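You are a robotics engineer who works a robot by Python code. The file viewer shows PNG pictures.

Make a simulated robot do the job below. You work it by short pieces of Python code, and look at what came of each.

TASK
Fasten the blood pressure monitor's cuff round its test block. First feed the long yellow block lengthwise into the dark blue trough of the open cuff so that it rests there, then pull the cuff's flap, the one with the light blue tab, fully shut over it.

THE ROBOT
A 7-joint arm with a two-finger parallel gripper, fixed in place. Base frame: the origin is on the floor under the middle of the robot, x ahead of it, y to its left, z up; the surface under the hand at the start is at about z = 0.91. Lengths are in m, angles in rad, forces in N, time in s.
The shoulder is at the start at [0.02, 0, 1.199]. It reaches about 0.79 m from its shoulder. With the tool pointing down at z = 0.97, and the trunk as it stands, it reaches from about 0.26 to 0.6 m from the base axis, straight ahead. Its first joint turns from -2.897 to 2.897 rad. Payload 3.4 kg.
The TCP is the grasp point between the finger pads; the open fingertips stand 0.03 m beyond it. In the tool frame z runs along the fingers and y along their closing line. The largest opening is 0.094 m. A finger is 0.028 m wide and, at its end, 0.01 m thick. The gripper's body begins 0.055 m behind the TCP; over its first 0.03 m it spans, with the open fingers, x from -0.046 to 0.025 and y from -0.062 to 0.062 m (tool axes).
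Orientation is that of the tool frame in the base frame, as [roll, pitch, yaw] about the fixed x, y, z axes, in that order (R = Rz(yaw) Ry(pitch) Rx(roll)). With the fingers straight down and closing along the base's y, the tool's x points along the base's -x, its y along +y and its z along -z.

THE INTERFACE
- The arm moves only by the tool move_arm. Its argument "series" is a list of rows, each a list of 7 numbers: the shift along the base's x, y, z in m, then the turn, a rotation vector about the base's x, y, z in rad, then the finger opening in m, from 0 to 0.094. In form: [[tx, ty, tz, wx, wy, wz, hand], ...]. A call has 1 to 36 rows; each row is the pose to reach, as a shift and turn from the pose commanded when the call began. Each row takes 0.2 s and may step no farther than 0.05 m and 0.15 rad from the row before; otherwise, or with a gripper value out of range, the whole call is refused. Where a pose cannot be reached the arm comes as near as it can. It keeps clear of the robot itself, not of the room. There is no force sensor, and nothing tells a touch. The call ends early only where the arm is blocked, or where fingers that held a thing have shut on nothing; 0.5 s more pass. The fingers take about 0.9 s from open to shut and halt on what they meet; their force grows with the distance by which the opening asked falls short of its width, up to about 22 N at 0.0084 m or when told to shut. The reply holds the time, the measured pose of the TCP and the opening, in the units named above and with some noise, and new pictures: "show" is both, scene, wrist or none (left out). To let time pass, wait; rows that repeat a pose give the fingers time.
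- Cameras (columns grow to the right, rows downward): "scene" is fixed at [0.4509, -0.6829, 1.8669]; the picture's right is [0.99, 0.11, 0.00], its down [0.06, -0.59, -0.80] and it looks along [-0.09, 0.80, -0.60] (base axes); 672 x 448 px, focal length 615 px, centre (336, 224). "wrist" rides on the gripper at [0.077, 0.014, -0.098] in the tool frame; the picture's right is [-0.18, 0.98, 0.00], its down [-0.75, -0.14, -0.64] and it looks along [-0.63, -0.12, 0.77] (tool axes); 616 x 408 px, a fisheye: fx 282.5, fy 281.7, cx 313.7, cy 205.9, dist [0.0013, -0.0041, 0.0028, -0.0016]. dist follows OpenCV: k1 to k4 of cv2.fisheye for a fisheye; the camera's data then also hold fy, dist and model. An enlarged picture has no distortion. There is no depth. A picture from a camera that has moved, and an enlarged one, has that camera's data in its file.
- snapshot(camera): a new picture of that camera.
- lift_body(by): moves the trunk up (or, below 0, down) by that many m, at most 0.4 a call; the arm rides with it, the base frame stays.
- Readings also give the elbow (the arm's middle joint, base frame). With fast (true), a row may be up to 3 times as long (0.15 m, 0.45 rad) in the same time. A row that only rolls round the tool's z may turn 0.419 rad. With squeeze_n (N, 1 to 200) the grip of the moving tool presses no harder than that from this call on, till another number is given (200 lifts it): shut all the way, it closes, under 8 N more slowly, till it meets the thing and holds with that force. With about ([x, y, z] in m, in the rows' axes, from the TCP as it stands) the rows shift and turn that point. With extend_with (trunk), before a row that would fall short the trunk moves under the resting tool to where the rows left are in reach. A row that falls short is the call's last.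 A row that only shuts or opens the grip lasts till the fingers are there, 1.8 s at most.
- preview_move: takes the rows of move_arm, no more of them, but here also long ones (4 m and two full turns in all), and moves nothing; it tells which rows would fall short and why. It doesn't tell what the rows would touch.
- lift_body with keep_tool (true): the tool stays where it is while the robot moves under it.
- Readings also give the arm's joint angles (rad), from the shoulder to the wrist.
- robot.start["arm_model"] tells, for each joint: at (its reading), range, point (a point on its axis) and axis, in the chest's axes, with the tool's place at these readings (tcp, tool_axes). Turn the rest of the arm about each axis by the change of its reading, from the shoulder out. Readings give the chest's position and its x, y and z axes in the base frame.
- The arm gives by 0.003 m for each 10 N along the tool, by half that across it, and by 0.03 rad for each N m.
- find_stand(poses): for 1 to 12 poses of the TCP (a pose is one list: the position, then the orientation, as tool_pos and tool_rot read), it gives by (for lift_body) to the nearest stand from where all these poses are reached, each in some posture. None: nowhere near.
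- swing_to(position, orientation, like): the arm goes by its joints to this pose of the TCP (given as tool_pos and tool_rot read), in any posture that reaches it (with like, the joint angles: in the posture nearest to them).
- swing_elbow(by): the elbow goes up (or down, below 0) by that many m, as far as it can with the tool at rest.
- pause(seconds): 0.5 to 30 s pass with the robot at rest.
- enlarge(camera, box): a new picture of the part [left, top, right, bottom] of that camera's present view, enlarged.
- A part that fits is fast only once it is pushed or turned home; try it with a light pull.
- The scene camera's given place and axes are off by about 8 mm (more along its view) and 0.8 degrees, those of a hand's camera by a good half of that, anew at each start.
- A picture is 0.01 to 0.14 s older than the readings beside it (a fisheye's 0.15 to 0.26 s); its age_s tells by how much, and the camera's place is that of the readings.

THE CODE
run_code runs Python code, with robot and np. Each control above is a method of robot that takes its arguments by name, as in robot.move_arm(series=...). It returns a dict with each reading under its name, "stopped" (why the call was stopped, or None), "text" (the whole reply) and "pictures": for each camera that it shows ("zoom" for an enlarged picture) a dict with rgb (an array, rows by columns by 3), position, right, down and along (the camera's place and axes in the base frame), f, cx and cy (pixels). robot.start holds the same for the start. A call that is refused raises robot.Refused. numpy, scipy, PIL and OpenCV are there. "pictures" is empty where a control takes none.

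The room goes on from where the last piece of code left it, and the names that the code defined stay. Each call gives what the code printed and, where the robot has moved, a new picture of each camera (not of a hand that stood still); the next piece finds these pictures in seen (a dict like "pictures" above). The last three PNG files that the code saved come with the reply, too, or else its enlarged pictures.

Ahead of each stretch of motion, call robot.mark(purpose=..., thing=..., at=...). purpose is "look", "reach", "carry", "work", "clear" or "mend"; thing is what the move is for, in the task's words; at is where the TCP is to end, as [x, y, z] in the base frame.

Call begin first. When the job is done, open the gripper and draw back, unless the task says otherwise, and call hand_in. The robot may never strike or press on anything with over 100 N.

Request:
begin()

```text
The code runs in /workdir/runs/start0.
clock: 0.0
tool_pos: [0.1797, 0.221, 1.4135]
tool_rot: [-3.139, -0.001, 3.141]
opening: 0.0938
joint angles: [-0.545, -0.014, 0.4, 1.323, 0.019, 1.831, 0.925]
elbow: [0.0372, 0.0234, 1.5205]
trunk travel left (down, up): [-0.318, 0.068]
chest position: [0.0002, 0.0017, 1.1979]
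chest axes: [[1.0, 0.0002, -0.0005], [-0.0002, 1.0, -0.0013], [0.0005, 0.0013, 1.0]]
at 0 s; pictures: scene, wrist
```

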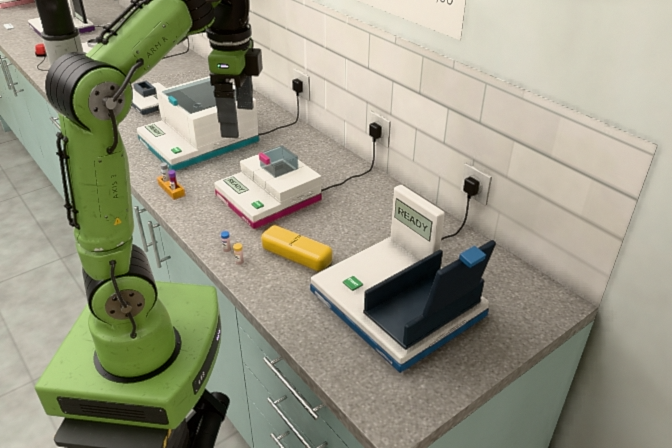

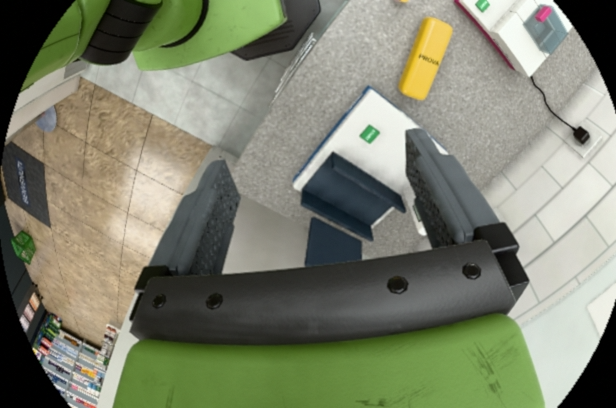

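```python
import json
print({k:v for k,v in robot.start.items() if k not in('pictures','text')})
for c,p in robot.start['pictures'].items():
    print(c,{k:v for k,v in p.items() if k!='rgb'})
z1=robot.enlarge(camera='scene',box=[296,170,520,380])
z2=robot.enlarge(camera='scene',box=[240,200,352,290])
z3=robot.enlarge(camera='wrist',box=[270,70,450,280])
for z in (z1,z2,z3):
    print({k:v for k,v in z['pictures']['zoom'].items() if k!='rgb'}, z['pictures']['zoom']['rgb'].shape)
```

```text
{'stopped': None, 'clock': 0.0, 'tool_pos': [0.1797, 0.221, 1.4135], 'tool_rot': [-3.139, -0.001, 3.141], 'opening': 0.0938, 'joint angles': [-0.545, -0.014, 0.4, 1.323, 0.019, 1.831, 0.925], 'elbow': [0.0372, 0.0234, 1.5205], 'trunk travel left (down, up)': [-0.318, 0.068], 'chest position': [0.0002, 0.0017, 1.1979], 'chest axes': [[1.0, 0.0002, -0.0005], [-0.0002, 1.0, -0.0013], [0.0005, 0.0013, 1.0]], 'arm_model': {'at': [-0.54419, -0.01326, 0.39985, 1.32296, 0.01972, 1.83068, 0.92468], 'range': [[-2.86234, 2.86234], [-1.46608, 2.05949], [-2.56563, 2.56563], [0.03491, 2.56563], [-1.46608, 1.46608], [-2.00713, 2.00713], [-3.00197, 3.00197]], 'point': [[0.0195, -0.0013, -0.1535], [0.0194, -0.0015, 0.0008], [0.0182, -0.0023, 0.0973], [0.0358, 0.0237, 0.3231], [0.1352, 0.1617, 0.4043], [0.177, 0.2171, 0.4228], [0.177, 0.2172, 0.3528]], 'axis': [[0.0005, 0.0013, -1.0], [-0.5177, 0.8555, 0.0008], [-0.0118, -0.0081, 0.9999], [-0.8099, 0.5866, -0.0048], [0.1553, 0.2066, -0.966], [-0.7986, 0.6018, 0.0003], [0.0007, 0.0014, -1.0]], 'slides': [False, False, False, False, False, False, False], 'tcp': [0.1771, 0.2174, 0.2178], 'tool_axes': [[-1.0, -0.0002, -0.0007], [-0.0002, 1.0, 0.0014], [0.0007, 0.0014, -1.0]]}}
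scene {'position': array([ 0.4509, -0.6829,  1.8669]), 'right': array([0.9941, 0.1085, 0.    ]), 'down': array([ 0.0647, -0.593 , -0.8026]), 'along': array([-0.0871,  0.7979, -0.5965]), 'f': 615.4, 'cx': 336.0, 'cy': 224.0, 'age_s': 0.035}
wrist {'position': array([0.1014, 0.2377, 1.5107]), 'right': array([ 0.1845,  0.9829, -0.0019]), 'down': array([ 0.7542, -0.1403,  0.6415]), 'along': array([ 0.6302, -0.1197, -0.7672]), 'f': 282.5, 'cx': 313.7, 'cy': 205.9, 'fy': 281.7, 'dist': array([ 0.0013, -0.0041,  0.0028, -0.0016]), 'model': 'fisheye', 'age_s': 0.211}
{'position': array([ 0.4509, -0.6829,  1.8669]), 'right': array([0.9941, 0.1085, 0.    ]), 'down': array([ 0.0647, -0.593 , -0.8026]), 'along': array([-0.0871,  0.7979, -0.5965]), 'f': 1312.9, 'cx': 182.4, 'cy': 115.2, 'age_s': 0.035} (448, 672, 3)
{'position': array([ 0.4509, -0.6829,  1.8669]), 'right': array([0.9941, 0.1085, 0.    ]), 'down': array([ 0.0647, -0.593 , -0.8026]), 'along': array([-0.0871,  0.7979, -0.5965]), 'f': 3063.5, 'cx': 535.1, 'cy': 119.5, 'age_s': 0.035} (448, 672, 3)
{'position': array([0.1014, 0.2377, 1.5107]), 'right': array([ 0.1845,  0.9829, -0.0019]), 'down': array([ 0.7542, -0.1403,  0.6415]), 'along': array([ 0.6302, -0.1197, -0.7672]), 'f': 710.1, 'cx': 164.1, 'cy': 407.7, 'age_s': 0.211} (616, 616, 3)
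at 0 s; pictures: 002_zoom.png, 003_zoom.png, 004_zoom.png
```

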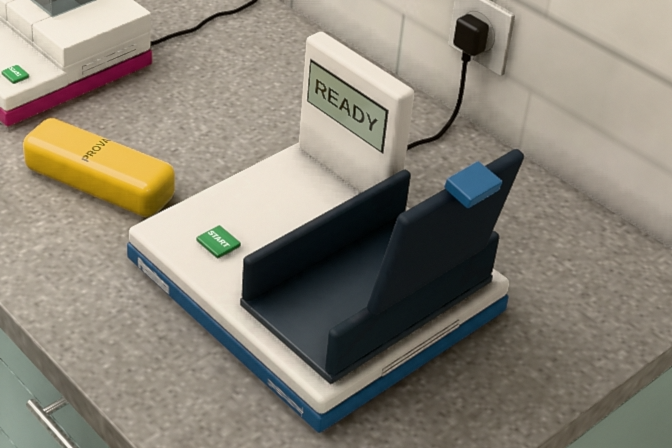

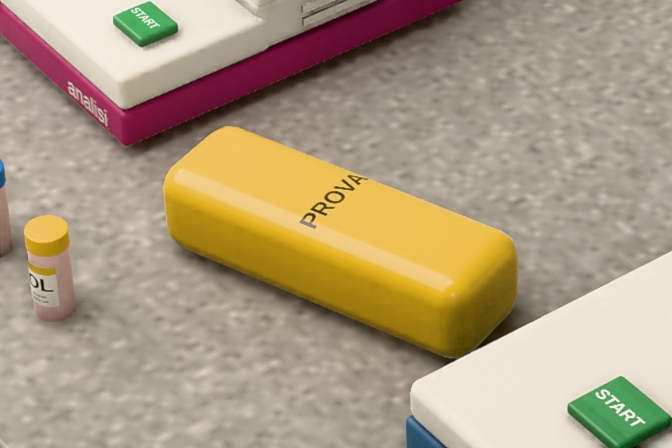

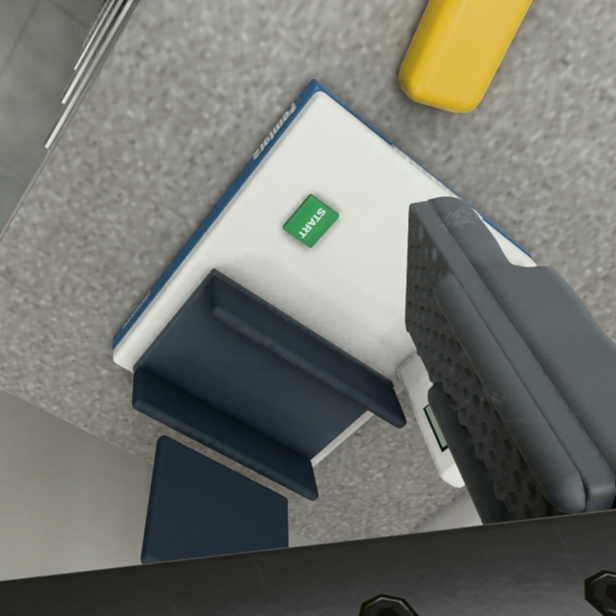

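```python
from PIL import Image, ImageDraw
import cv2
def ray(p,u,v):
    if p.get('model')=='fisheye':
        K=np.array([[p['f'],0,p['cx']],[0,p['fy'],p['cy']],[0,0,1.]])
        x,y=cv2.fisheye.undistortPoints(np.array([[[u,v]]],float),K,np.array(p['dist'],float))[0,0]
    else:
        x,y=(u-p['cx'])/p['f'],(v-p['cy'])/p.get('fy',p['f'])
    d=np.array(p['right'])*x+np.array(p['down'])*y+np.array(p['along'])
    return np.array(p['position'],float),d/np.linalg.norm(d)
def onz(p,u,v,z):
    o,d=ray(p,u,v); return o+d*(z-o[2])/d[2]
def proj(p,P):
    q=np.array(P,float)-np.array(p['position']); c=np.array([q@np.array(p['right']),q@np.array(p['down']),q@np.array(p['along'])])
    if p.get('model')=='fisheye':
        r=np.hypot(c[0],c[1]); th=np.arctan2(r,c[2]); k=p['dist']
        td=th*(1+k[0]*th**2+k[1]*th**4+k[2]*th**6+k[3]*th**8)
        return np.array([p['cx']+p['f']*td*c[0]/r,p['cy']+p['fy']*td*c[1]/r])
    return np.array([p['cx']+p['f']*c[0]/c[2],p['cy']+p.get('fy',p['f'])*c[1]/c[2]])
def tri(*obs):
    A=np.zeros((3,3));b=np.zeros(3);rs=[]
    for p,u,v in obs:
        o,d=ray(p,u,v);M=np.eye(3)-np.outer(d,d);A+=M;b+=M@o;rs.append((o,M))
    X=np.linalg.solve(A,b)
    return X,[round(float(np.linalg.norm(M@(X-o))),4) for o,M in rs]
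np.set_printoptions(precision=4,suppress=True)
S1=z1['pictures']['zoom'];S2=z2['pictures']['zoom'];W1=z3['pictures']['zoom']
S3=robot.enlarge(camera='scene',box=[350,230,510,360])['pictures']['zoom']
W2=robot.enlarge(camera='wrist',box=[370,0,480,110])['pictures']['zoom']
W3=robot.enlarge(camera='wrist',box=[285,140,415,270])['pictures']['zoom']
```

```text
at 0 s; pictures: 005_zoom.png, 006_zoom.png, 007_zoom.png
```

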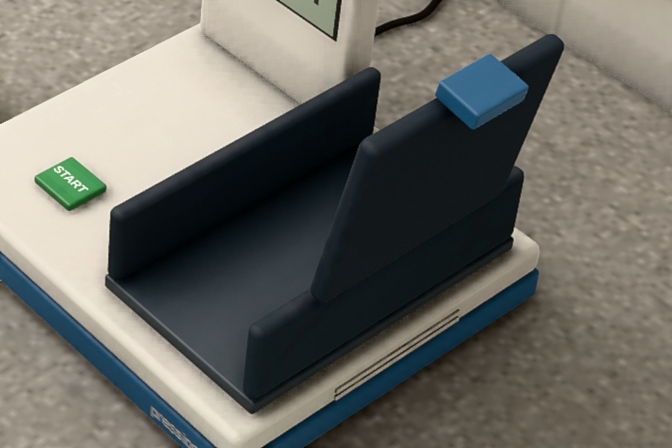

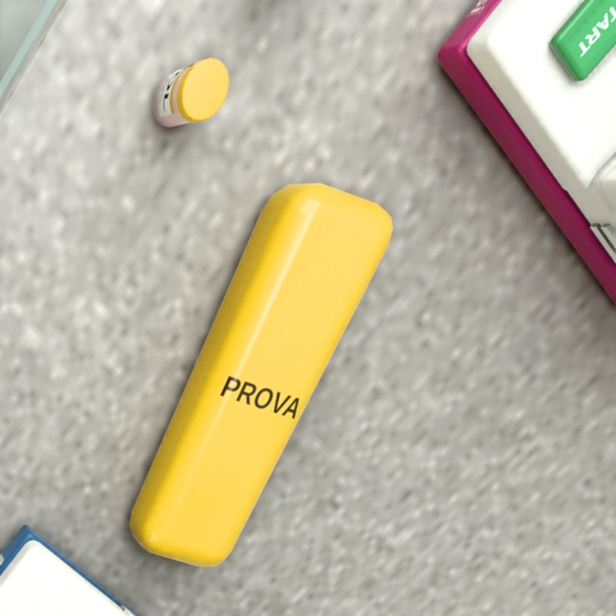

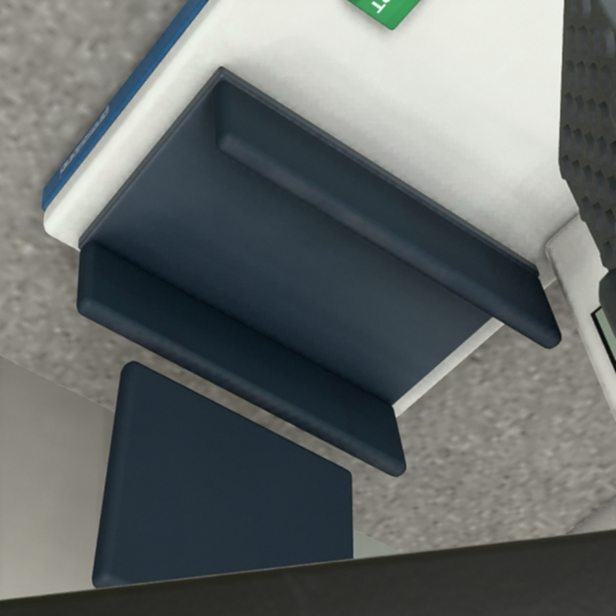

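```python
pts={'start':((S1,218,240),(W1,311,220)),
'floorFL':((S3,106,278),(W3,222,68)),
'floorFR':((S3,253,405),(W3,79,246)),
'wallLF':((S3,118,210),(W3,228,145)),
'wallLB':((S3,372,70),(W3,553,340)),
'wallRF':((S3,256,328),(W3,86,308)),
'wallRB':((S3,518,170),(W3,399,470)),
'flapBF':((S3,318,295),(W3,131,368)),
'flapTF':((S3,370,142),(W3,102,580)),
'vial':((S2,46,228),(W2,204,88)),
'P':((S2,308,222),(W2,228,389)),
'A':((S2,356,180),(W2,292,407)),
'baseFL':((S1,130,230),(W1,318,92)),
'baseFR':((S1,322,408),(W1,114,358)),
'magenta':((S2,124,143),(W2,439,57)),
}
for k,o in pts.items(): print(k,*tri(*o))
```

```text
start [0.3764 0.3093 0.9675] [0.0032, 0.0032]
floorFL [0.4057 0.2251 0.9686] [0.0029, 0.0029]
floorFR [0.4956 0.1337 0.9704] [0.0015, 0.0015]
wallLF [0.412  0.2234 1.0263] [0.002, 0.002]
wallLB [0.5624 0.3726 1.0229] [0.0021, 0.0021]
wallRF [0.4938 0.1394 1.0256] [0.0011, 0.0011]
wallRB [0.6468 0.2889 1.022 ] [0.0014, 0.0014]
flapBF [0.5267 0.1561 1.0379] [0.0007, 0.0007]
flapTF [0.5413 0.1415 1.1608] [0.0022, 0.0022]
vial [0.0976 0.4047 0.9703] [0.0045, 0.0045]
P [0.219  0.4278 0.9655] [0.0033, 0.0033]
A [0.2354 0.4643 0.963 ] [0.0042, 0.0042]
baseFL [0.2818 0.3218 0.9598] [0.0055, 0.0055]
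baseFR [0.4895 0.1148 0.953 ] [0.0004, 0.0004]
magenta [0.1058 0.5252 0.93  ] [0.0038, 0.0038]
at 0 s; pictures: none, as the robot has not moved
```

```python
S4=robot.enlarge(camera='scene',box=[170,0,300,145])['pictures']['zoom']
S5=robot.enlarge(camera='scene',box=[415,228,527,303])['pictures']['zoom']
S6=robot.enlarge(camera='scene',box=[360,175,472,275])['pictures']['zoom']
T=np.array(robot.start['tool_pos'])
for dy in(-.047,.047):
  for dx in (-.014,.014):
    print(dy,dx,proj(S4,T+[dx,dy,-.03]),proj(S4,T+[dx,dy+np.sign(dy)*.01,-.03]))
```

```text
-0.047 -0.014 [284.658  427.7021] [279.6394 436.971 ]
-0.047 0.014 [336.9889 430.5176] [332.3811 439.8322]
0.047 -0.014 [328.1807 347.3197] [332.455  339.4255]
0.047 0.014 [376.9408 349.7544] [380.8637 341.8243]
at 0 s; pictures: 008_zoom.png, 009_zoom.png, 010_zoom.png
```

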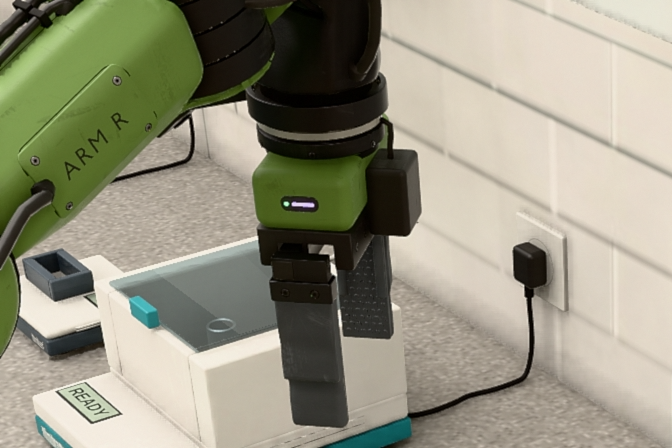

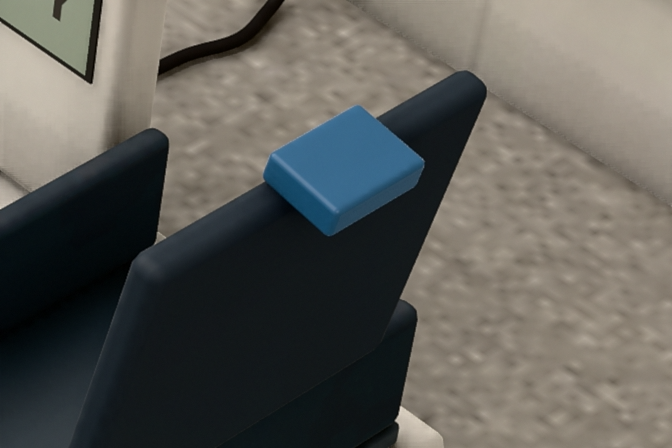

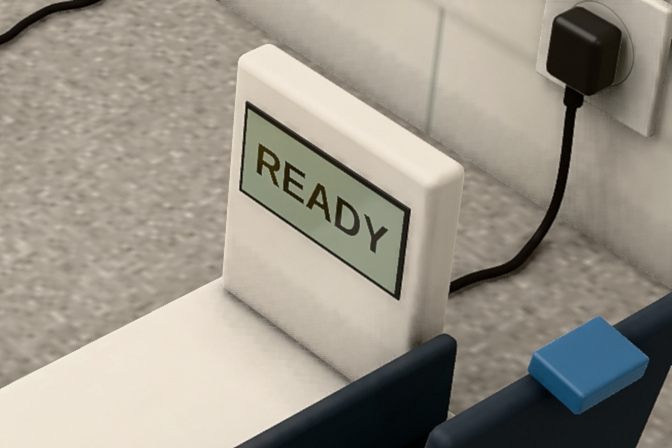

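```python
from scipy.spatial.transform import Rotation as Rot, Slerp
from scipy.optimize import least_squares
def adj(p,c,Rt=None):
    # c: 6 corrections (base frame for the scene camera, tool frame for wrist if Rt given)
    t=np.array(c[:3]);w=np.array(c[3:])
    if Rt is not None: t=Rt@t;w=Rt@w
    R=Rot.from_rotvec(w).as_matrix();q=dict(p)
    q['position']=np.array(p['position'])+t
    for k in('right','down','along'): q[k]=R@np.array(p[k])
    return q
R0=Rot.from_euler('xyz',robot.start['tool_rot']).as_matrix()
names=list(pts)
fing=[(T+[-.014,-.057,-.03],292,426),(T+[.014,-.057,-.03],347,428),(T+[-.014,.047,-.03],343,336),(T+[.014,.047,-.03],393,338)]
def res(x):
    cs,cw=x[:6],x[6:12];X=x[12:].reshape(-1,3);r=[]
    r+=list(cs[:3]/.006)+list(cs[3:]/.009)+list(cw[:3]/.003)+list(cw[3:]/.005)
    for n,P in zip(names,X):
        (a,u,v),(b,u2,v2)=pts[n]
        s=1 if n in('start','vial','P','A','floorFL') else 2.5
        r+=list((proj(adj(a,cs),P)-[u,v])/a['f']*1.3/(.0008*s))
        r+=list((proj(adj(b,cw,R0),P)-[u2,v2])/b['f']*.6/(.0008*s))
    for P,u,v in fing: r+=list((proj(adj(S4,cs),P)-[u,v])/3)
    D=dict(zip(names,X))
    for a,b in(('wallLF','wallLB'),('wallLF','wallRF'),('wallRF','wallRB'),('floorFL','floorFR')): r.append((D[a][2]-D[b][2])/.001)
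    return np.array(r)
x0=np.r_[np.zeros(12),np.concatenate([tri(*pts[n])[0] for n in names])]
s=least_squares(res,x0);cs,cw=s.x[:6],s.x[6:12];print(cs,cw,s.cost)
for n,P in zip(names,s.x[12:].reshape(-1,3)):print(n,P)
def ymask(p):
    h=cv2.cvtColor(p['rgb'].astype(np.uint8),cv2.COLOR_RGB2HSV)
    m=((h[...,0]>15)&(h[...,0]<35)&(h[...,1]>115)&(h[...,2]>70)).astype(np.uint8)
    c=max(cv2.findContours(m,cv2.RETR_EXTERNAL,cv2.CHAIN_APPROX_NONE)[0],key=cv2.contourArea)
    return c[:,0,:].astype(float)
def planes(p,c,n=48):
    out=[]
    for a in np.linspace(0,2*np.pi,n,endpoint=False):
        d=np.array([np.cos(a),np.sin(a)]);h=(c@d).max()+.5
        nn=d[0]*p['f']*np.array(p['right'])+d[1]*p['f']*np.array(p['down'])+(d[0]*p['cx']+d[1]*p['cy']-h)*np.array(p['along'])
        out.append((np.array(p['position']),nn/np.linalg.norm(nn)))
    return out
def fitblock(PL,x0):
    def r(x):
        c=x[:3];R=Rot.from_euler('z',x[3]).as_matrix();h=x[4:7];rr=x[7]
        return np.array([n@(c-o)+np.abs(R.T@n)@(h-rr)+rr for o,n in PL])
    s=least_squares(r,x0,loss='soft_l1',f_scale=.001);return s.x,np.std(s.fun)
PL=planes(adj(S2,cs),ymask(S2))+planes(adj(W2,cw,R0),ymask(W2))
B,e=fitblock(PL,[.23,.445,.935,-.4,.09,.027,.025,.01]);print(B,e,np.degrees(B[3]))
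```

```text
[-0.0011 -0.0016 -0.0023 -0.0014 -0.004   0.009 ] [ 0.     -0.0008  0.0019  0.0011  0.0014  0.0014] 6.007583617534061
start [0.3724 0.3059 0.9658]
floorFL [0.402  0.2221 0.9668]
floorFR [0.4925 0.1318 0.9671]
wallLF [0.4084 0.2207 1.0238]
wallLB [0.5561 0.3682 1.0238]
wallRF [0.4901 0.137  1.0237]
wallRB [0.6403 0.2851 1.0235]
flapBF [0.5225 0.1536 1.0367]
flapTF [0.5366 0.1395 1.1596]
vial [0.0929 0.4033 0.9627]
P [0.2152 0.4245 0.9622]
A [0.2312 0.4604 0.9604]
baseFL [0.2778 0.3187 0.9563]
baseFR [0.4861 0.1122 0.9511]
magenta [0.1016 0.5235 0.9239]
[ 0.2249  0.4426  0.9376 -0.4363  0.0886  0.0289  0.0253  0.0136] 0.0002566571243277019 -24.996718927004743
at 0 s; pictures: none, as the robot has not moved
```

```python
al=np.radians(44.6);U=np.array([np.cos(al),np.sin(al),0]);V=np.array([np.sin(al),-np.cos(al),0]);Z=np.array([0,0,1.])
def uvz(P): return np.array([P@U,P@V,P[2]])
def xyz(u,v,z): return u*U+v*V+z*Z
for n,P in zip(names,s.x[12:].reshape(-1,3)):print(n,uvz(P))
def onplane(p,u,v,n,d):
    o,r=ray(p,u,v);return o+r*(d-o@n)/(r@n)
a5=adj(S5,cs);a6=adj(S6,cs);a3=adj(S3,cs)
print('flapTB',uvz(onz(a5,467,82,1.1596)),'flapTF',uvz(onz(a5,148,264,1.1596)))
for uu in (0.535,0.54,.545):
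    print(uu,[uvz(onplane(a5,*q,U,uu)) for q in((272,154),(335,207),(329,235),(263,178))])
for uu in (0.585,0.59,.595):
    print(uu,[uvz(onplane(a5,*q,U,uu)) for q in((358,105),(425,159),(418,183))])
d0=onz(a6,224,288,.958);print('disp base',uvz(d0))
for q in((239,60),(432,187)):print(uvz(onplane(a6,*q,U,d0@U)))
aS=adj(robot.start['pictures']['scene'],cs)
for q in((598,308),(400,180),(330,140)):print('wall',uvz(onz(aS,*q,.912)))
for q in((360,440),(230,290)):print('edge',uvz(onz(aS,*q,.912)))
```

```text
start [0.48   0.0436 0.9658]
floorFL [0.4422 0.1242 0.9668]
floorFR [0.4432 0.252  0.9671]
wallLF [0.4457 0.1296 1.0238]
wallLB [0.6545 0.1282 1.0238]
wallRF [0.4452 0.2466 1.0237]
wallRB [0.6561 0.2466 1.0235]
flapBF [0.4799 0.2575 1.0367]
flapTF [0.4801 0.2775 1.1596]
vial [ 0.3493 -0.2219  0.9627]
P [ 0.4513 -0.1511  0.9622]
A [ 0.4879 -0.1655  0.9604]
baseFL [ 0.4216 -0.0318  0.9563]
baseFR [0.4248 0.2614 0.9511]
magenta [ 0.4399 -0.3014  0.9239]
flapTB [0.6179 0.2788 1.1596] flapTF [0.4782 0.2788 1.1596]
0.535 [array([0.535 , 0.273 , 1.1687]), array([0.535 , 0.2986, 1.1652]), array([0.535 , 0.2982, 1.1541]), array([0.535 , 0.2711, 1.1581])]
0.54 [array([0.54  , 0.2692, 1.1637]), array([0.54  , 0.2949, 1.1602]), array([0.54  , 0.2946, 1.149 ]), array([0.54  , 0.2673, 1.1531])]
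0.545 [array([0.545 , 0.2654, 1.1587]), array([0.545 , 0.2913, 1.1552]), array([0.545 , 0.2909, 1.1439]), array([0.545 , 0.2635, 1.148 ])]
0.585 [array([0.585 , 0.2641, 1.1572]), array([0.585 , 0.2917, 1.1538]), array([0.585 , 0.2908, 1.1437])]
0.59 [array([0.59  , 0.2605, 1.1525]), array([0.59  , 0.2882, 1.149 ]), array([0.59  , 0.2874, 1.1389])]
0.595 [array([0.595 , 0.2569, 1.1478]), array([0.595 , 0.2848, 1.1442]), array([0.595 , 0.2839, 1.134 ])]
disp base [ 0.6547 -0.0259  0.958 ]
[ 0.6547 -0.0271  1.1026]
[0.6547 0.1079 1.1017]
wall [0.8925 0.3909 0.912 ]
wall [ 0.9008 -0.2573  0.912 ]
wall [ 0.8841 -0.5656  0.912 ]
edge [0.2693 0.3253 0.912 ]
edge [ 0.2829 -0.1517  0.912 ]
at 0 s; pictures: none, as the robot has not moved
```

```python
RD=np.diag([-1.,1,-1])
def Ryaw(a): return Rot.from_euler('z',a).as_matrix()@RD
cmd={'p':np.array(robot.start['tool_pos']),'R':R0.copy()}
def rows_of(poses):
    return [list(map(float,np.r_[p-cmd['p'],Rot.from_matrix(R@cmd['R'].T).as_rotvec(),h])) for p,R,h in poses]
def timed(fn,vmax=.04,wmax=.12,ramp=2.5,nmin=2):
    # fn(t in 0..1)->(p,R,h); sample by arc length with soft start and stop
    ts=np.linspace(0,1,401);Q=[fn(t) for t in ts]
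    ds=[max(np.linalg.norm(b[0]-a[0])/vmax,Rot.from_matrix(b[1]@a[1].T).magnitude()/wmax,1e-9) for a,b in zip(Q,Q[1:])]
    S=np.r_[0,np.cumsum(ds)];n=nmin
    while True:
        k=np.arange(n);w=np.minimum(1,np.minimum(k+1,n-k)/ramp)
        if w.sum()>=S[-1]:break
        n+=1
    return [fn(float(np.interp(x,S,ts))) for x in np.cumsum(w)/w.sum()*S[-1]]
def sm(t,a=0,b=1):
    t=np.clip((t-a)/(b-a),0,1);return t*t*(3-2*t)
def bez(P,t):
    P=[np.array(p,float) for p in P]
    while len(P)>1:P=[a*(1-t)+b*t for a,b in zip(P,P[1:])]
    return P[0]
def rint(Ra,Rb,t): return Rot.from_rotvec(Rot.from_matrix(Rb@Ra.T).as_rotvec()*t).as_matrix()@Ra
log=[]
def go(poses,**k):
    r=robot.move_arm(series=rows_of(poses),**k)
    if r['stopped'] is None: cmd['p'],cmd['R']=poses[-1][0].copy(),poses[-1][1].copy()
    log.append(r);print(r['text']);print('cmd',cmd['p'],'err',np.array(r['tool_pos'])-cmd['p'],Rot.from_matrix(Rof(r)@cmd['R'].T).as_rotvec())
    return r
def Rof(r): return Rot.from_euler('xyz',r['tool_rot']).as_matrix()
p0=cmd['p'].copy();Ra=cmd['R'].copy();p1=np.array([B[0],B[1],1.04]);Rb=Ryaw(B[3])
poses=timed(lambda t:(bez([p0,p1+[0,0,.16],p1],t),rint(Ra,Rb,sm(t,0,.85)),.094),vmax=.045)
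pv=robot.preview_move(series=rows_of(poses+[(np.array([B[0],B[1],.953]),Rb,.094)]));print(len(poses),pv['text'])
```

```text
12 every row is in reach
at 0 s; pictures: scene, wrist
```

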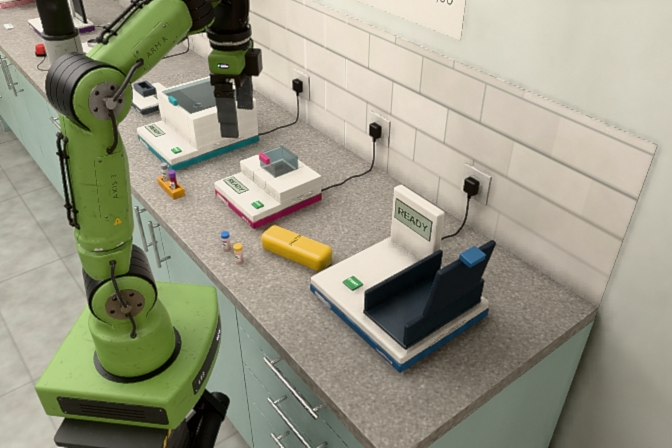

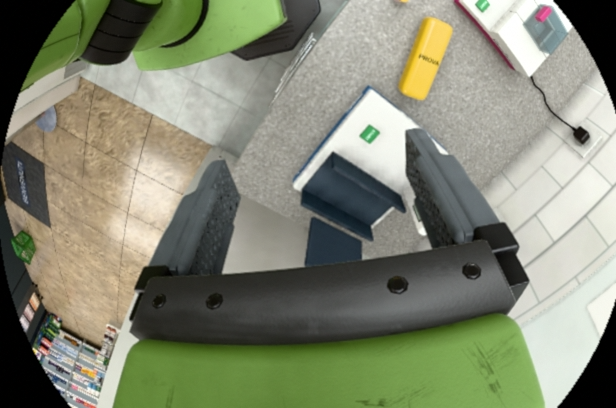

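```python
robot.mark(purpose='reach',thing='long yellow block',at=[float(B[0]),float(B[1]),.953])
r1=go(poses,show='both')
```

```text
clock: 3.6
tool_pos: [0.2242, 0.4409, 1.0418]
tool_rot: [3.141, 0.006, 2.708]
opening: 0.0938
joint angles: [-1.211, 0.85, -0.173, 1.421, -0.195, 0.867, 1.679]
elbow: [0.1184, 0.2445, 1.3858]
joints allow a turn about the tool's z of: [2.269, -5.411]
trunk travel left (down, up): [-0.318, 0.068]
chest position: [0.0003, 0.0036, 1.1975]
chest axes: [[1.0, 0.0, -0.0008], [0.0, 1.0, -0.0023], [0.0008, 0.0023, 1.0]]
cmd [0.2249 0.4426 1.04  ] err [-0.0007 -0.0017  0.0018] [-0.002  -0.0057  0.0027]
at 4 s; pictures: scene, wrist
```

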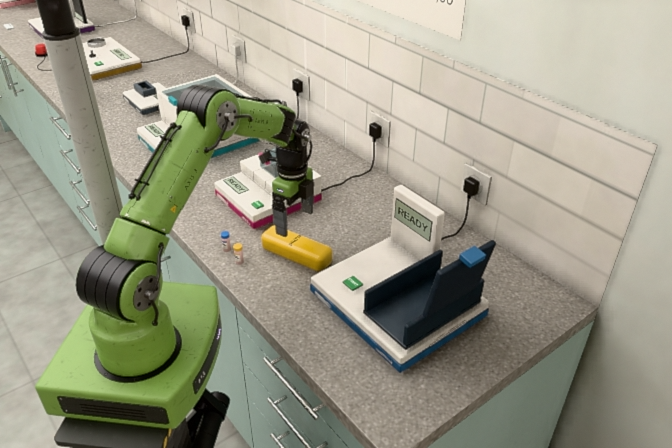

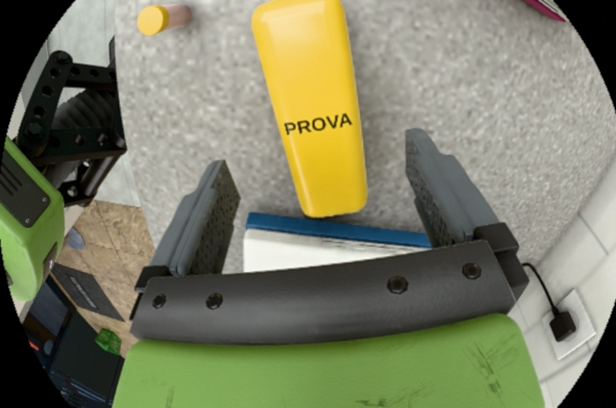

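```python
e=robot.enlarge(camera='wrist',box=[190,0,430,240]);W4=e['pictures']['zoom'];R1=Rof(r1)
S7=robot.enlarge(camera='scene',box=[240,160,352,250])['pictures']['zoom']
print({k:v for k,v in e.items() if k!='pictures'})
c4=ymask(W4);print(c4.min(0),c4.max(0))
a4=adj(W4,cw,R1)
pl4=planes(a4,c4)
keep=[pl for pl,a in zip(pl4,np.linspace(0,2*np.pi,48,endpoint=False)) if np.sin(a)>-.75]
B2,e=fitblock(PL+keep,B);print(B2,e,np.degrees(B2[3]))
T1=np.array(r1['tool_pos'])
for q in([.014,-.057,.03],[-.014,-.057,.03],[.014,.047,.03],[-.014,.047,.03]):print(q,proj(adj(S7,cs),T1+R1@q))
```

```text
{'stopped': None, 'text': '1.92 times; it has an f, cx and cy of its own', '1.92 times; it has an f, cx and cy of its own': ''}
[176.  23.] [423. 561.]
[ 0.2248  0.4428  0.9372 -0.4358  0.0887  0.0292  0.0252  0.014 ] 0.00037634394802169897 -24.969974388687334
[0.014, -0.057, 0.03] [234.4355 370.6407]
[-0.014, -0.057, 0.03] [284.7443 390.3913]
[0.014, 0.047, 0.03] [362.9565 257.5526]
[-0.014, 0.047, 0.03] [411.8475 275.4184]
at 4 s; pictures: 015_zoom.png, 016_zoom.png
```

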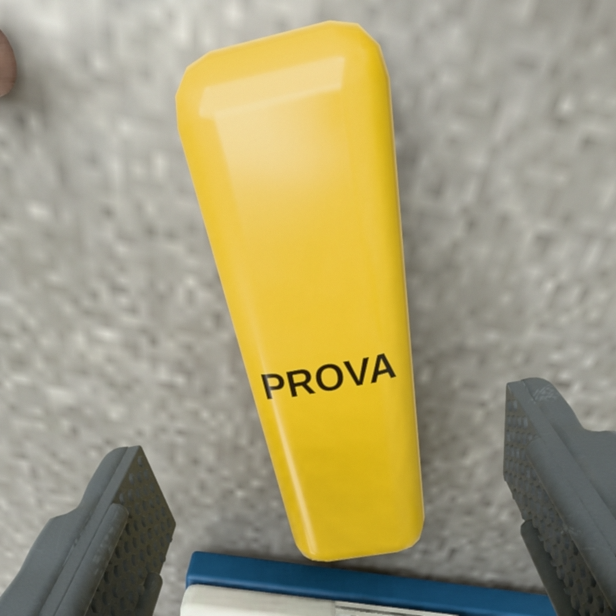

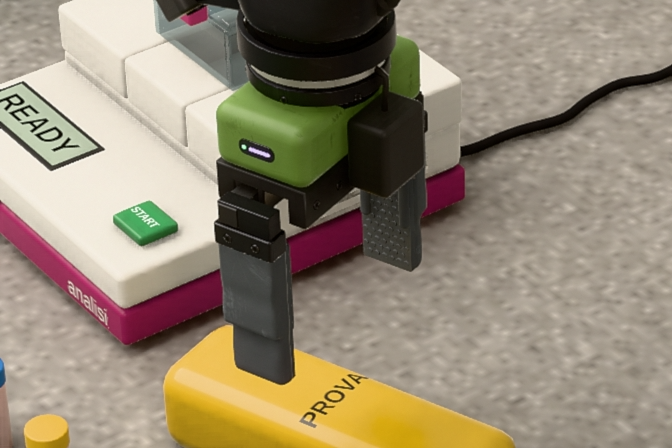

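```python
B=B2;pg=np.array([B[0],B[1]+.0005,.952]);p0=cmd['p'].copy();Rg=cmd['R'].copy()
poses=timed(lambda t:(p0+(pg-p0)*t,Rg,.094-.012*t),vmax=.03)
poses+=[(pg,Rg,0.)]
r2=go(poses,show='both')
```

```text
clock: 6.2
tool_pos: [0.2234, 0.4423, 0.9532]
tool_rot: [3.138, -0.001, 2.708]
opening: 0.064
joint angles: [-1.222, 1.031, -0.195, 1.428, -0.216, 0.674, 1.689]
elbow: [0.1275, 0.2754, 1.3372]
joints allow a turn about the tool's z of: [2.269, -5.411]
trunk travel left (down, up): [-0.318, 0.068]
chest position: [0.0014, 0.002, 1.1993]
chest axes: [[1.0, 0.0, -0.0008], [0.0, 1.0, -0.0023], [0.0008, 0.0023, 1.0]]
cmd [0.2248 0.4433 0.952 ] err [-0.0014 -0.001   0.0012] [ 0.0037 -0.0006  0.0027]
at 6 s; pictures: scene, wrist
```

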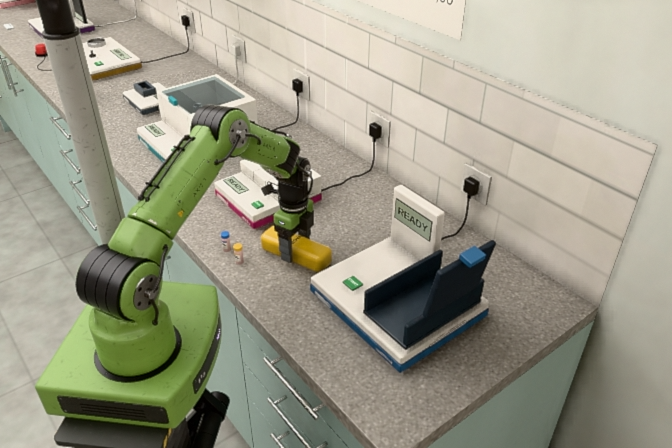

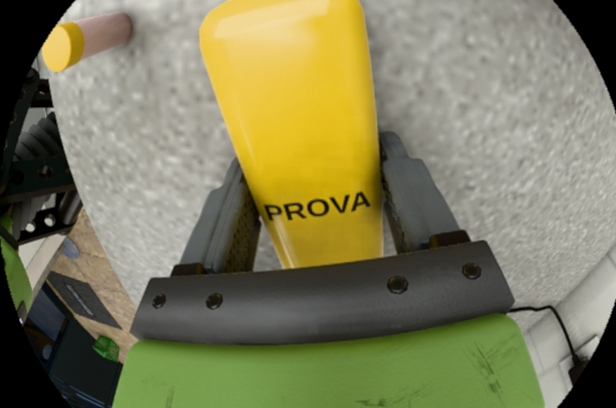

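```python
sn=robot.snapshot(camera='wrist');print(sn['text'])
W5=robot.enlarge(camera='wrist',box=[160,0,470,300])['pictures']['zoom']
S8=robot.enlarge(camera='scene',box=[240,200,352,290])['pictures']['zoom']
R2=Rof(r2);T2=np.array(r2['tool_pos'])
for q in([.014,-.047,.03],[-.014,-.047,.03],[.014,.047,.03],[-.014,.047,.03]):print(q,proj(a4,T1+R1@q))
for q in([.014,-.032,.03],[-.014,-.032,.03],[.014,.032,.03],[-.014,.032,.03]):print(q,proj(adj(W5,cw,R2),T2+R2@q))
```

```text
taken
[0.014, -0.047, 0.03] [141.6805 449.5801]
[-0.014, -0.047, 0.03] [178.2221 530.3458]
[0.014, 0.047, 0.03] [504.7304 388.8012]
[-0.014, 0.047, 0.03] [501.403  482.7091]
[0.014, -0.032, 0.03] [216.0118 361.2723]
[-0.014, -0.032, 0.03] [238.4062 421.3223]
[0.014, 0.032, 0.03] [394.1542 330.8686]
[-0.014, 0.032, 0.03] [397.161  397.4516]
at 6 s; pictures: 020_zoom.png, 021_zoom.png
```

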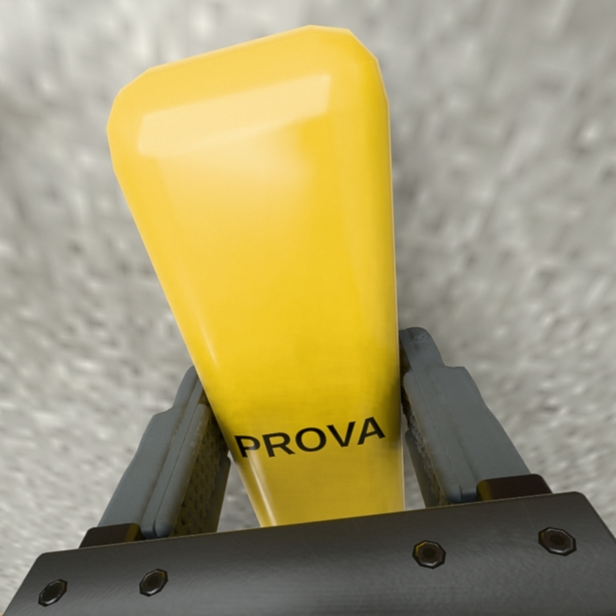

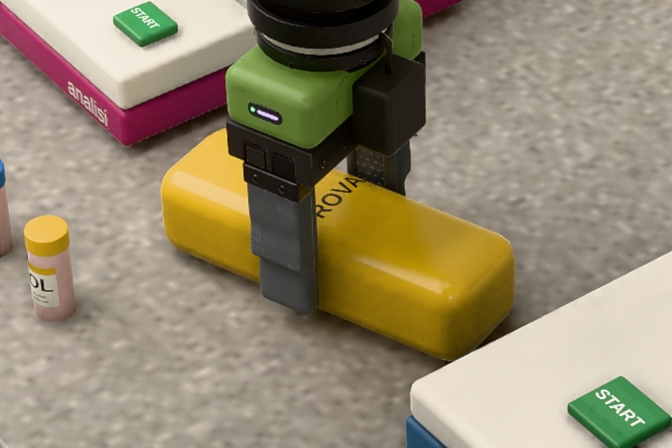

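```python
robot.enlarge(camera='wrist',box=[335,115,465,245])
robot.enlarge(camera='wrist',box=[180,140,310,270])
a5w=adj(W5,cw,R2);c5=ymask(W5)
pl5=[pl for pl,a in zip(planes(a5w,c5),np.linspace(0,2*np.pi,48,endpoint=False)) if np.sin(a)<-0.05]
B3,e=fitblock(planes(adj(S8,cs),ymask(S8))[0:13]+planes(adj(S8,cs),ymask(S8))[42:]+pl5,B);print(B3,e)
```

```text
[ 0.224   0.4419  0.9367 -0.4385  0.0889  0.0288  0.0242  0.0131] 0.00025169692554654385
at 6 s; pictures: 022_zoom.png, 023_zoom.png
```

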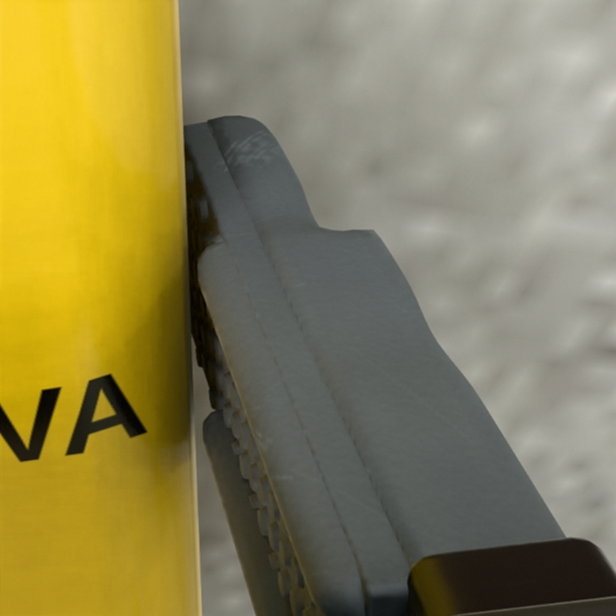

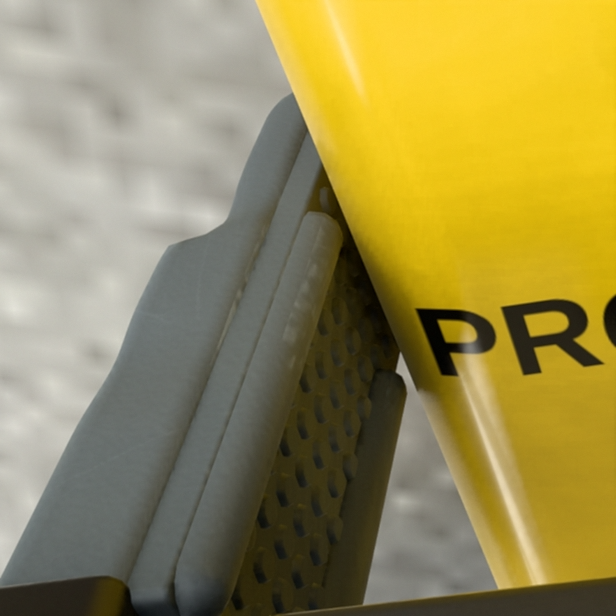

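```python
WL=robot.enlarge(camera='wrist',box=[180,140,310,270])['pictures']['zoom']
aL=adj(WL,cw,R2)
def tooly(p,u,v,y,T,R,ax=1): return R.T@(onplane(p,u,v,R[:,ax],T@R[:,ax]+y)-T)
for q in((322,213),(390,372),(205,605)):print(q,tooly(aL,*q,-.031,T2,R2))
for q in((168,245),(226,222),(5,585),(283,100)):print(q,tooly(aL,*q,.014,T2,R2,0))
aw=adj(sn['pictures']['wrist'],cw,R2)
for q in((130,335),(512,305),(148,280),(487,241),(128,350),(520,322)):print(q,tooly(aw,*q,.025,T2,R2,0))
print('block in tool',R2.T@(B3[:3]-T2))
```

```text
(322, 213) [ 0.0143 -0.031   0.0025]
(390, 372) [-0.0079 -0.031   0.0025]
(205, 605) [ 0.0122 -0.031  -0.0437]
(168, 245) [ 0.014  -0.0474  0.0015]
(226, 222) [ 0.014  -0.0418  0.0041]
(5, 585) [ 0.014  -0.0469 -0.0411]
(283, 100) [ 0.014  -0.0415  0.0288]
(130, 335) [ 0.025  -0.0457 -0.0751]
(512, 305) [ 0.025   0.0454 -0.0749]
(148, 280) [ 0.025  -0.047  -0.0565]
(487, 241) [ 0.025   0.0467 -0.0563]
(128, 350) [ 0.025  -0.0446 -0.0795]
(520, 322) [ 0.025   0.0456 -0.0792]
block in tool [-0.0007 -0.0002  0.0165]
at 6 s; pictures: 024_zoom.png
```

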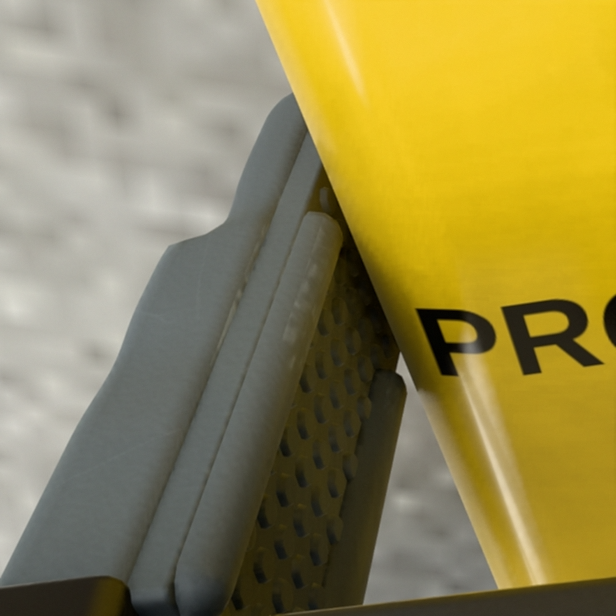

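```python
print('robot deck',[onz(aS,*q,1.0) for q in((212,287),(218,330),(180,400))])
M=np.array([U,V,Z])
obst={'base':([.42,-.04,.91],[.70,.27,.959]),'btn':([.46,.02,.95],[.5,.065,.967]),'floor':([.439,.122,.95],[.662,.254,.969]),
'wallL':([.439,.123,.95],[.662,.135,1.03]),'wallR':([.439,.2406,.95],[.662,.253,1.03]),'disp':([.65,-.03,.95],[.69,.115,1.11]),
'vial':([.335,-.30,.91],[.37,-.21,.965]),'mag':([.43,-.52,.91],[.70,-.30,1.03])}
def boxpts(c,h,n=7):
    g=np.stack(np.meshgrid(*[np.linspace(-1,1,n)]*3),-1).reshape(-1,3);return np.array(c)+g*np.array(h)
blk=boxpts([0,0,.016],[.089,.029,.025],11)
def clear(poses,P):
    out={}
    for k,(lo,hi) in obst.items():
        out[k]=round(min(np.linalg.norm(np.maximum(0,np.maximum(np.array(lo)-q,q-np.array(hi))),axis=1).min() for q in [((P@R.T)+p)@M.T for p,R,h in poses]),3)
    return out
p0=cmd['p'].copy();Ra=cmd['R'].copy();RT=Ryaw(al);p1=xyz(.335,.1876,1.03)
fn=lambda t:(bez([p0,p0+[0,0,.13],xyz(.37,-.08,1.10),xyz(.29,.17,1.06),p1],t),rint(Ra,RT,sm(t,.12,.97)),0.)
poses=timed(fn,vmax=.04,wmax=.12)
dense=[fn(t) for t in np.linspace(0,1,80)]
print(len(poses),clear(dense,blk))
for p,R,h in poses:print(uvz(p))
print(robot.preview_move(series=rows_of(poses+[(xyz(.55,.1876,1.02),RT,0),(xyz(.55,.1876,1.008),RT,0),(xyz(.54,.1876,1.08),RT,0)]))['text'])
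```

```text
robot deck [array([0.0886, 0.2195, 1.    ]), array([0.1334, 0.1035, 1.    ]), array([ 0.113 , -0.0616,  1.    ])]
15 {'base': np.float64(0.018), 'btn': np.float64(0.06), 'floor': np.float64(0.025), 'wallL': np.float64(0.021), 'wallR': np.float64(0.028), 'disp': np.float64(0.132), 'vial': np.float64(0.031), 'mag': np.float64(0.049)}
[ 0.4707 -0.1574  0.9672]
[ 0.4659 -0.153   0.997 ]
[ 0.4521 -0.1383  1.029 ]
[ 0.4329 -0.1141  1.0509]
[ 0.4151 -0.0881  1.0624]
[ 0.3994 -0.0624  1.0684]
[ 0.385  -0.0361  1.0713]
[ 0.3717 -0.0089  1.0721]
[0.3592 0.0193 1.0711]
[0.3477 0.0488 1.0685]
[0.3374 0.0799 1.0643]
[0.3287 0.1136 1.058 ]
[0.3235 0.15   1.0487]
[0.3265 0.178  1.0377]
[0.335  0.1876 1.03  ]
every row is in reach
at 6 s; pictures: scene, wrist
```

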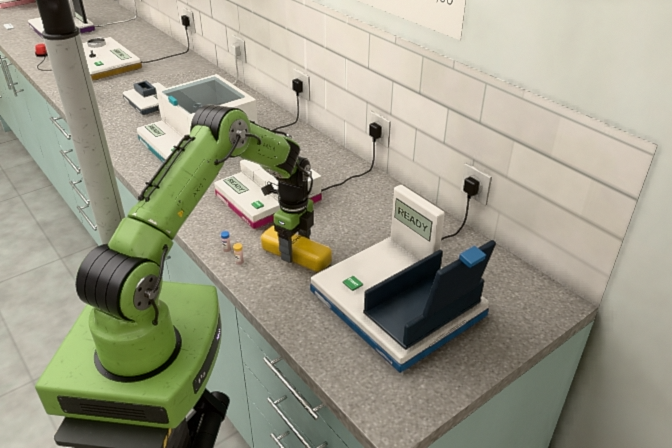

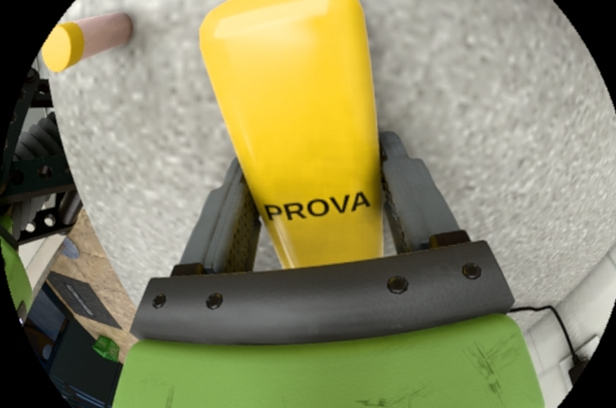

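```python
robot.mark(purpose='carry',thing='long yellow block',at=[float(a) for a in xyz(.55,.1876,1.008)])
r3=go(poses,show='both')
```

```text
clock: 9.8
tool_pos: [0.3691, 0.1013, 1.032]
tool_rot: [3.141, 0.001, -2.365]
opening: 0.064
joint angles: [-0.696, 0.686, -0.691, 2.044, -0.476, 0.485, -0.414]
elbow: [0.2034, 0.1261, 1.4314]
joints allow a turn about the tool's z of: [3.491, -2.618]
trunk travel left (down, up): [-0.318, 0.068]
chest position: [0.0029, 0.0017, 1.1978]
chest axes: [[1.0, 0.0, -0.0015], [0.0, 1.0, -0.0013], [0.0015, 0.0013, 1.0]]
cmd [0.3703 0.1016 1.03  ] err [-0.0012 -0.0003  0.002 ] [ 0.0011 -0.0003 -0.0018]
at 10 s; pictures: scene, wrist
```

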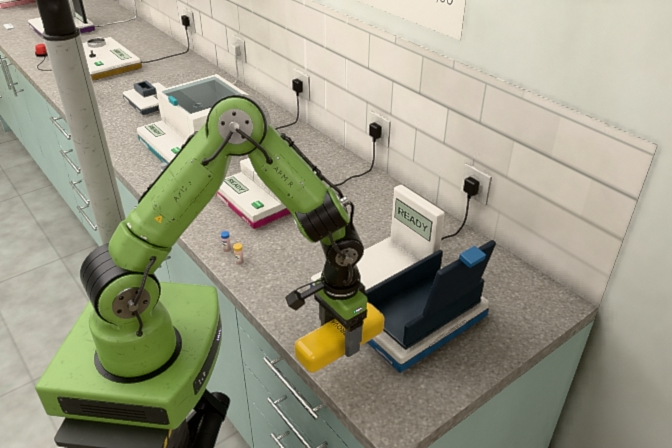

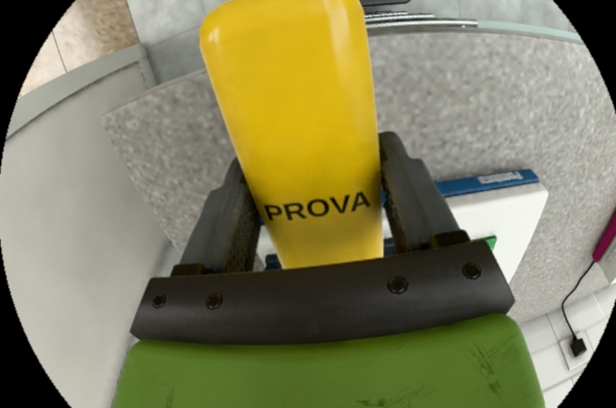

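```python
R3=Rof(r3);T3=np.array(r3['tool_pos'])
W6=robot.enlarge(camera='wrist',box=[245,190,415,300])['pictures']['zoom']
S9=robot.enlarge(camera='scene',box=[280,230,480,380])['pictures']['zoom']
a=adj(W6,cw,R3)
for q in((.439,.122,.968),(.439,.254,.968),(.439,.122,.96),(.439,.254,.96)):print(q,proj(a,xyz(*q)))
for q in([.014,-.042,.03],[-.014,-.042,.03]):print(q,proj(adj(S9,cs),T3+R3@q))
```

```text
(0.439, 0.122, 0.968) [593.6466 282.694 ]
(0.439, 0.254, 0.968) [ 72.4985 347.6457]
(0.439, 0.122, 0.96) [584.6327 259.0779]
(0.439, 0.254, 0.96) [ 76.6943 323.9316]
[0.014, -0.042, 0.03] [243.2743 384.2729]
[-0.014, -0.042, 0.03] [278.8352 362.7554]
at 10 s; pictures: 029_zoom.png, 030_zoom.png
```

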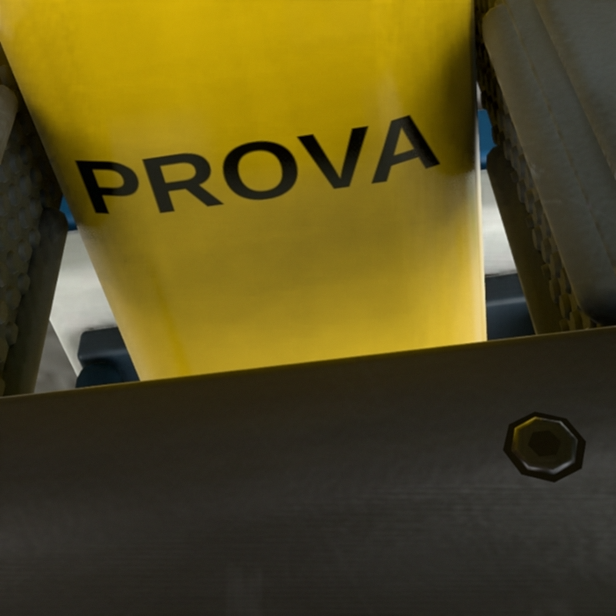

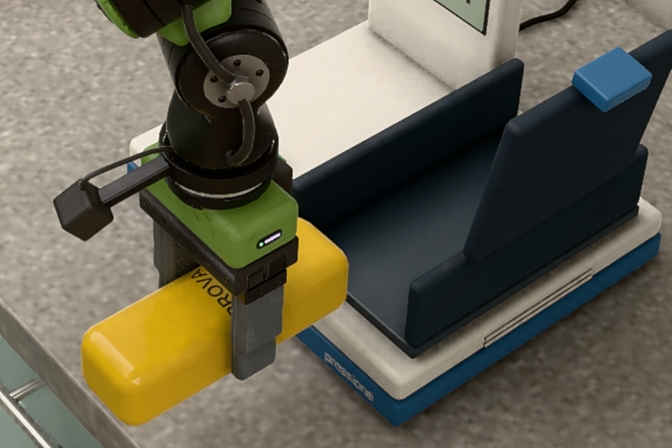

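```python
p0=cmd['p'].copy();p1=xyz(.552,.1878,1.007)
fn=lambda t:(bez([p0,xyz(.45,.1878,1.022),xyz(.555,.1878,1.028),p1],t),RT,0.)
poses=timed(fn,vmax=.03,ramp=3.5)
for p,R,h in poses:print(uvz(p))
r4=go(poses,show='both')
S10=robot.enlarge(camera='scene',box=[345,200,505,360])['pictures']['zoom']
```

```text
[0.3435 0.1876 1.0294]
[0.3607 0.1876 1.0284]
[0.3863 0.1877 1.0272]
[0.4163 0.1877 1.026 ]
[0.4463 0.1877 1.025 ]
[0.4762 0.1878 1.0239]
[0.5061 0.1878 1.0222]
[0.5317 0.1878 1.0191]
[0.5479 0.1878 1.0139]
[0.552  0.1878 1.007 ]
clock: 12.1
tool_pos: [0.5231, 0.2518, 1.0145]
tool_rot: [3.139, -0.003, -2.366]
opening: 0.064
joint angles: [-0.459, 1.223, -0.171, 0.695, -0.456, 1.196, 0.051]
elbow: [0.3036, 0.1325, 1.2751]
joints allow a turn about the tool's z of: [4.014, -3.316]
trunk travel left (down, up): [-0.318, 0.068]
chest position: [0.0024, 0.0014, 1.1979]
chest axes: [[1.0, -0.0001, -0.001], [0.0001, 1.0, -0.001], [0.001, 0.001, 1.0]]
cmd [0.5249 0.2539 1.007 ] err [-0.0018 -0.0021  0.0075] [-0.0003  0.004  -0.0028]
at 12 s; pictures: scene, wrist, 032_zoom.png
```

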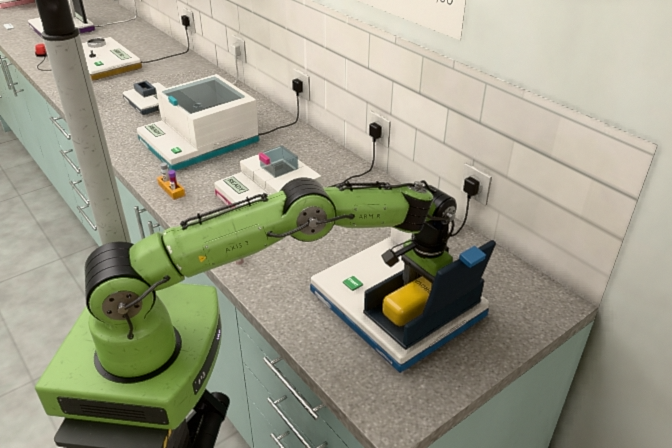

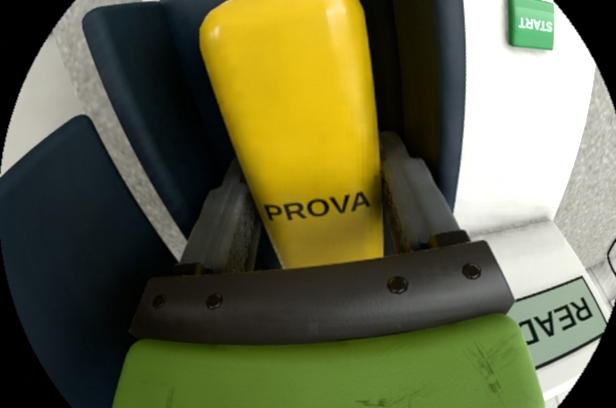

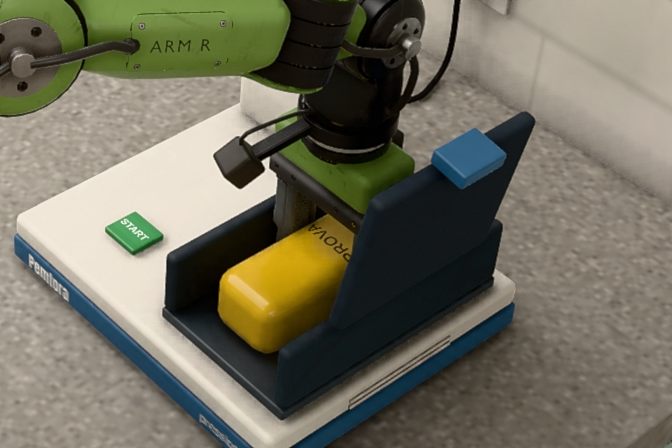

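```python
R4=Rof(r4);T4=np.array(r4['tool_pos'])
sn4=robot.snapshot(camera='wrist')['pictures']['wrist'];print(sn4['position'],r4['pictures']['wrist']['position'])
W7=robot.enlarge(camera='wrist',box=[30,0,270,280])['pictures']['zoom']
W8=robot.enlarge(camera='wrist',box=[350,0,590,260])['pictures']['zoom']
S11=robot.enlarge(camera='scene',box=[355,275,467,350])['pictures']['zoom']
```

```text
[0.4581 0.209  1.1106] [0.4581 0.209  1.1106]
at 12 s; pictures: 035_zoom.png, 036_zoom.png, 037_zoom.png
```

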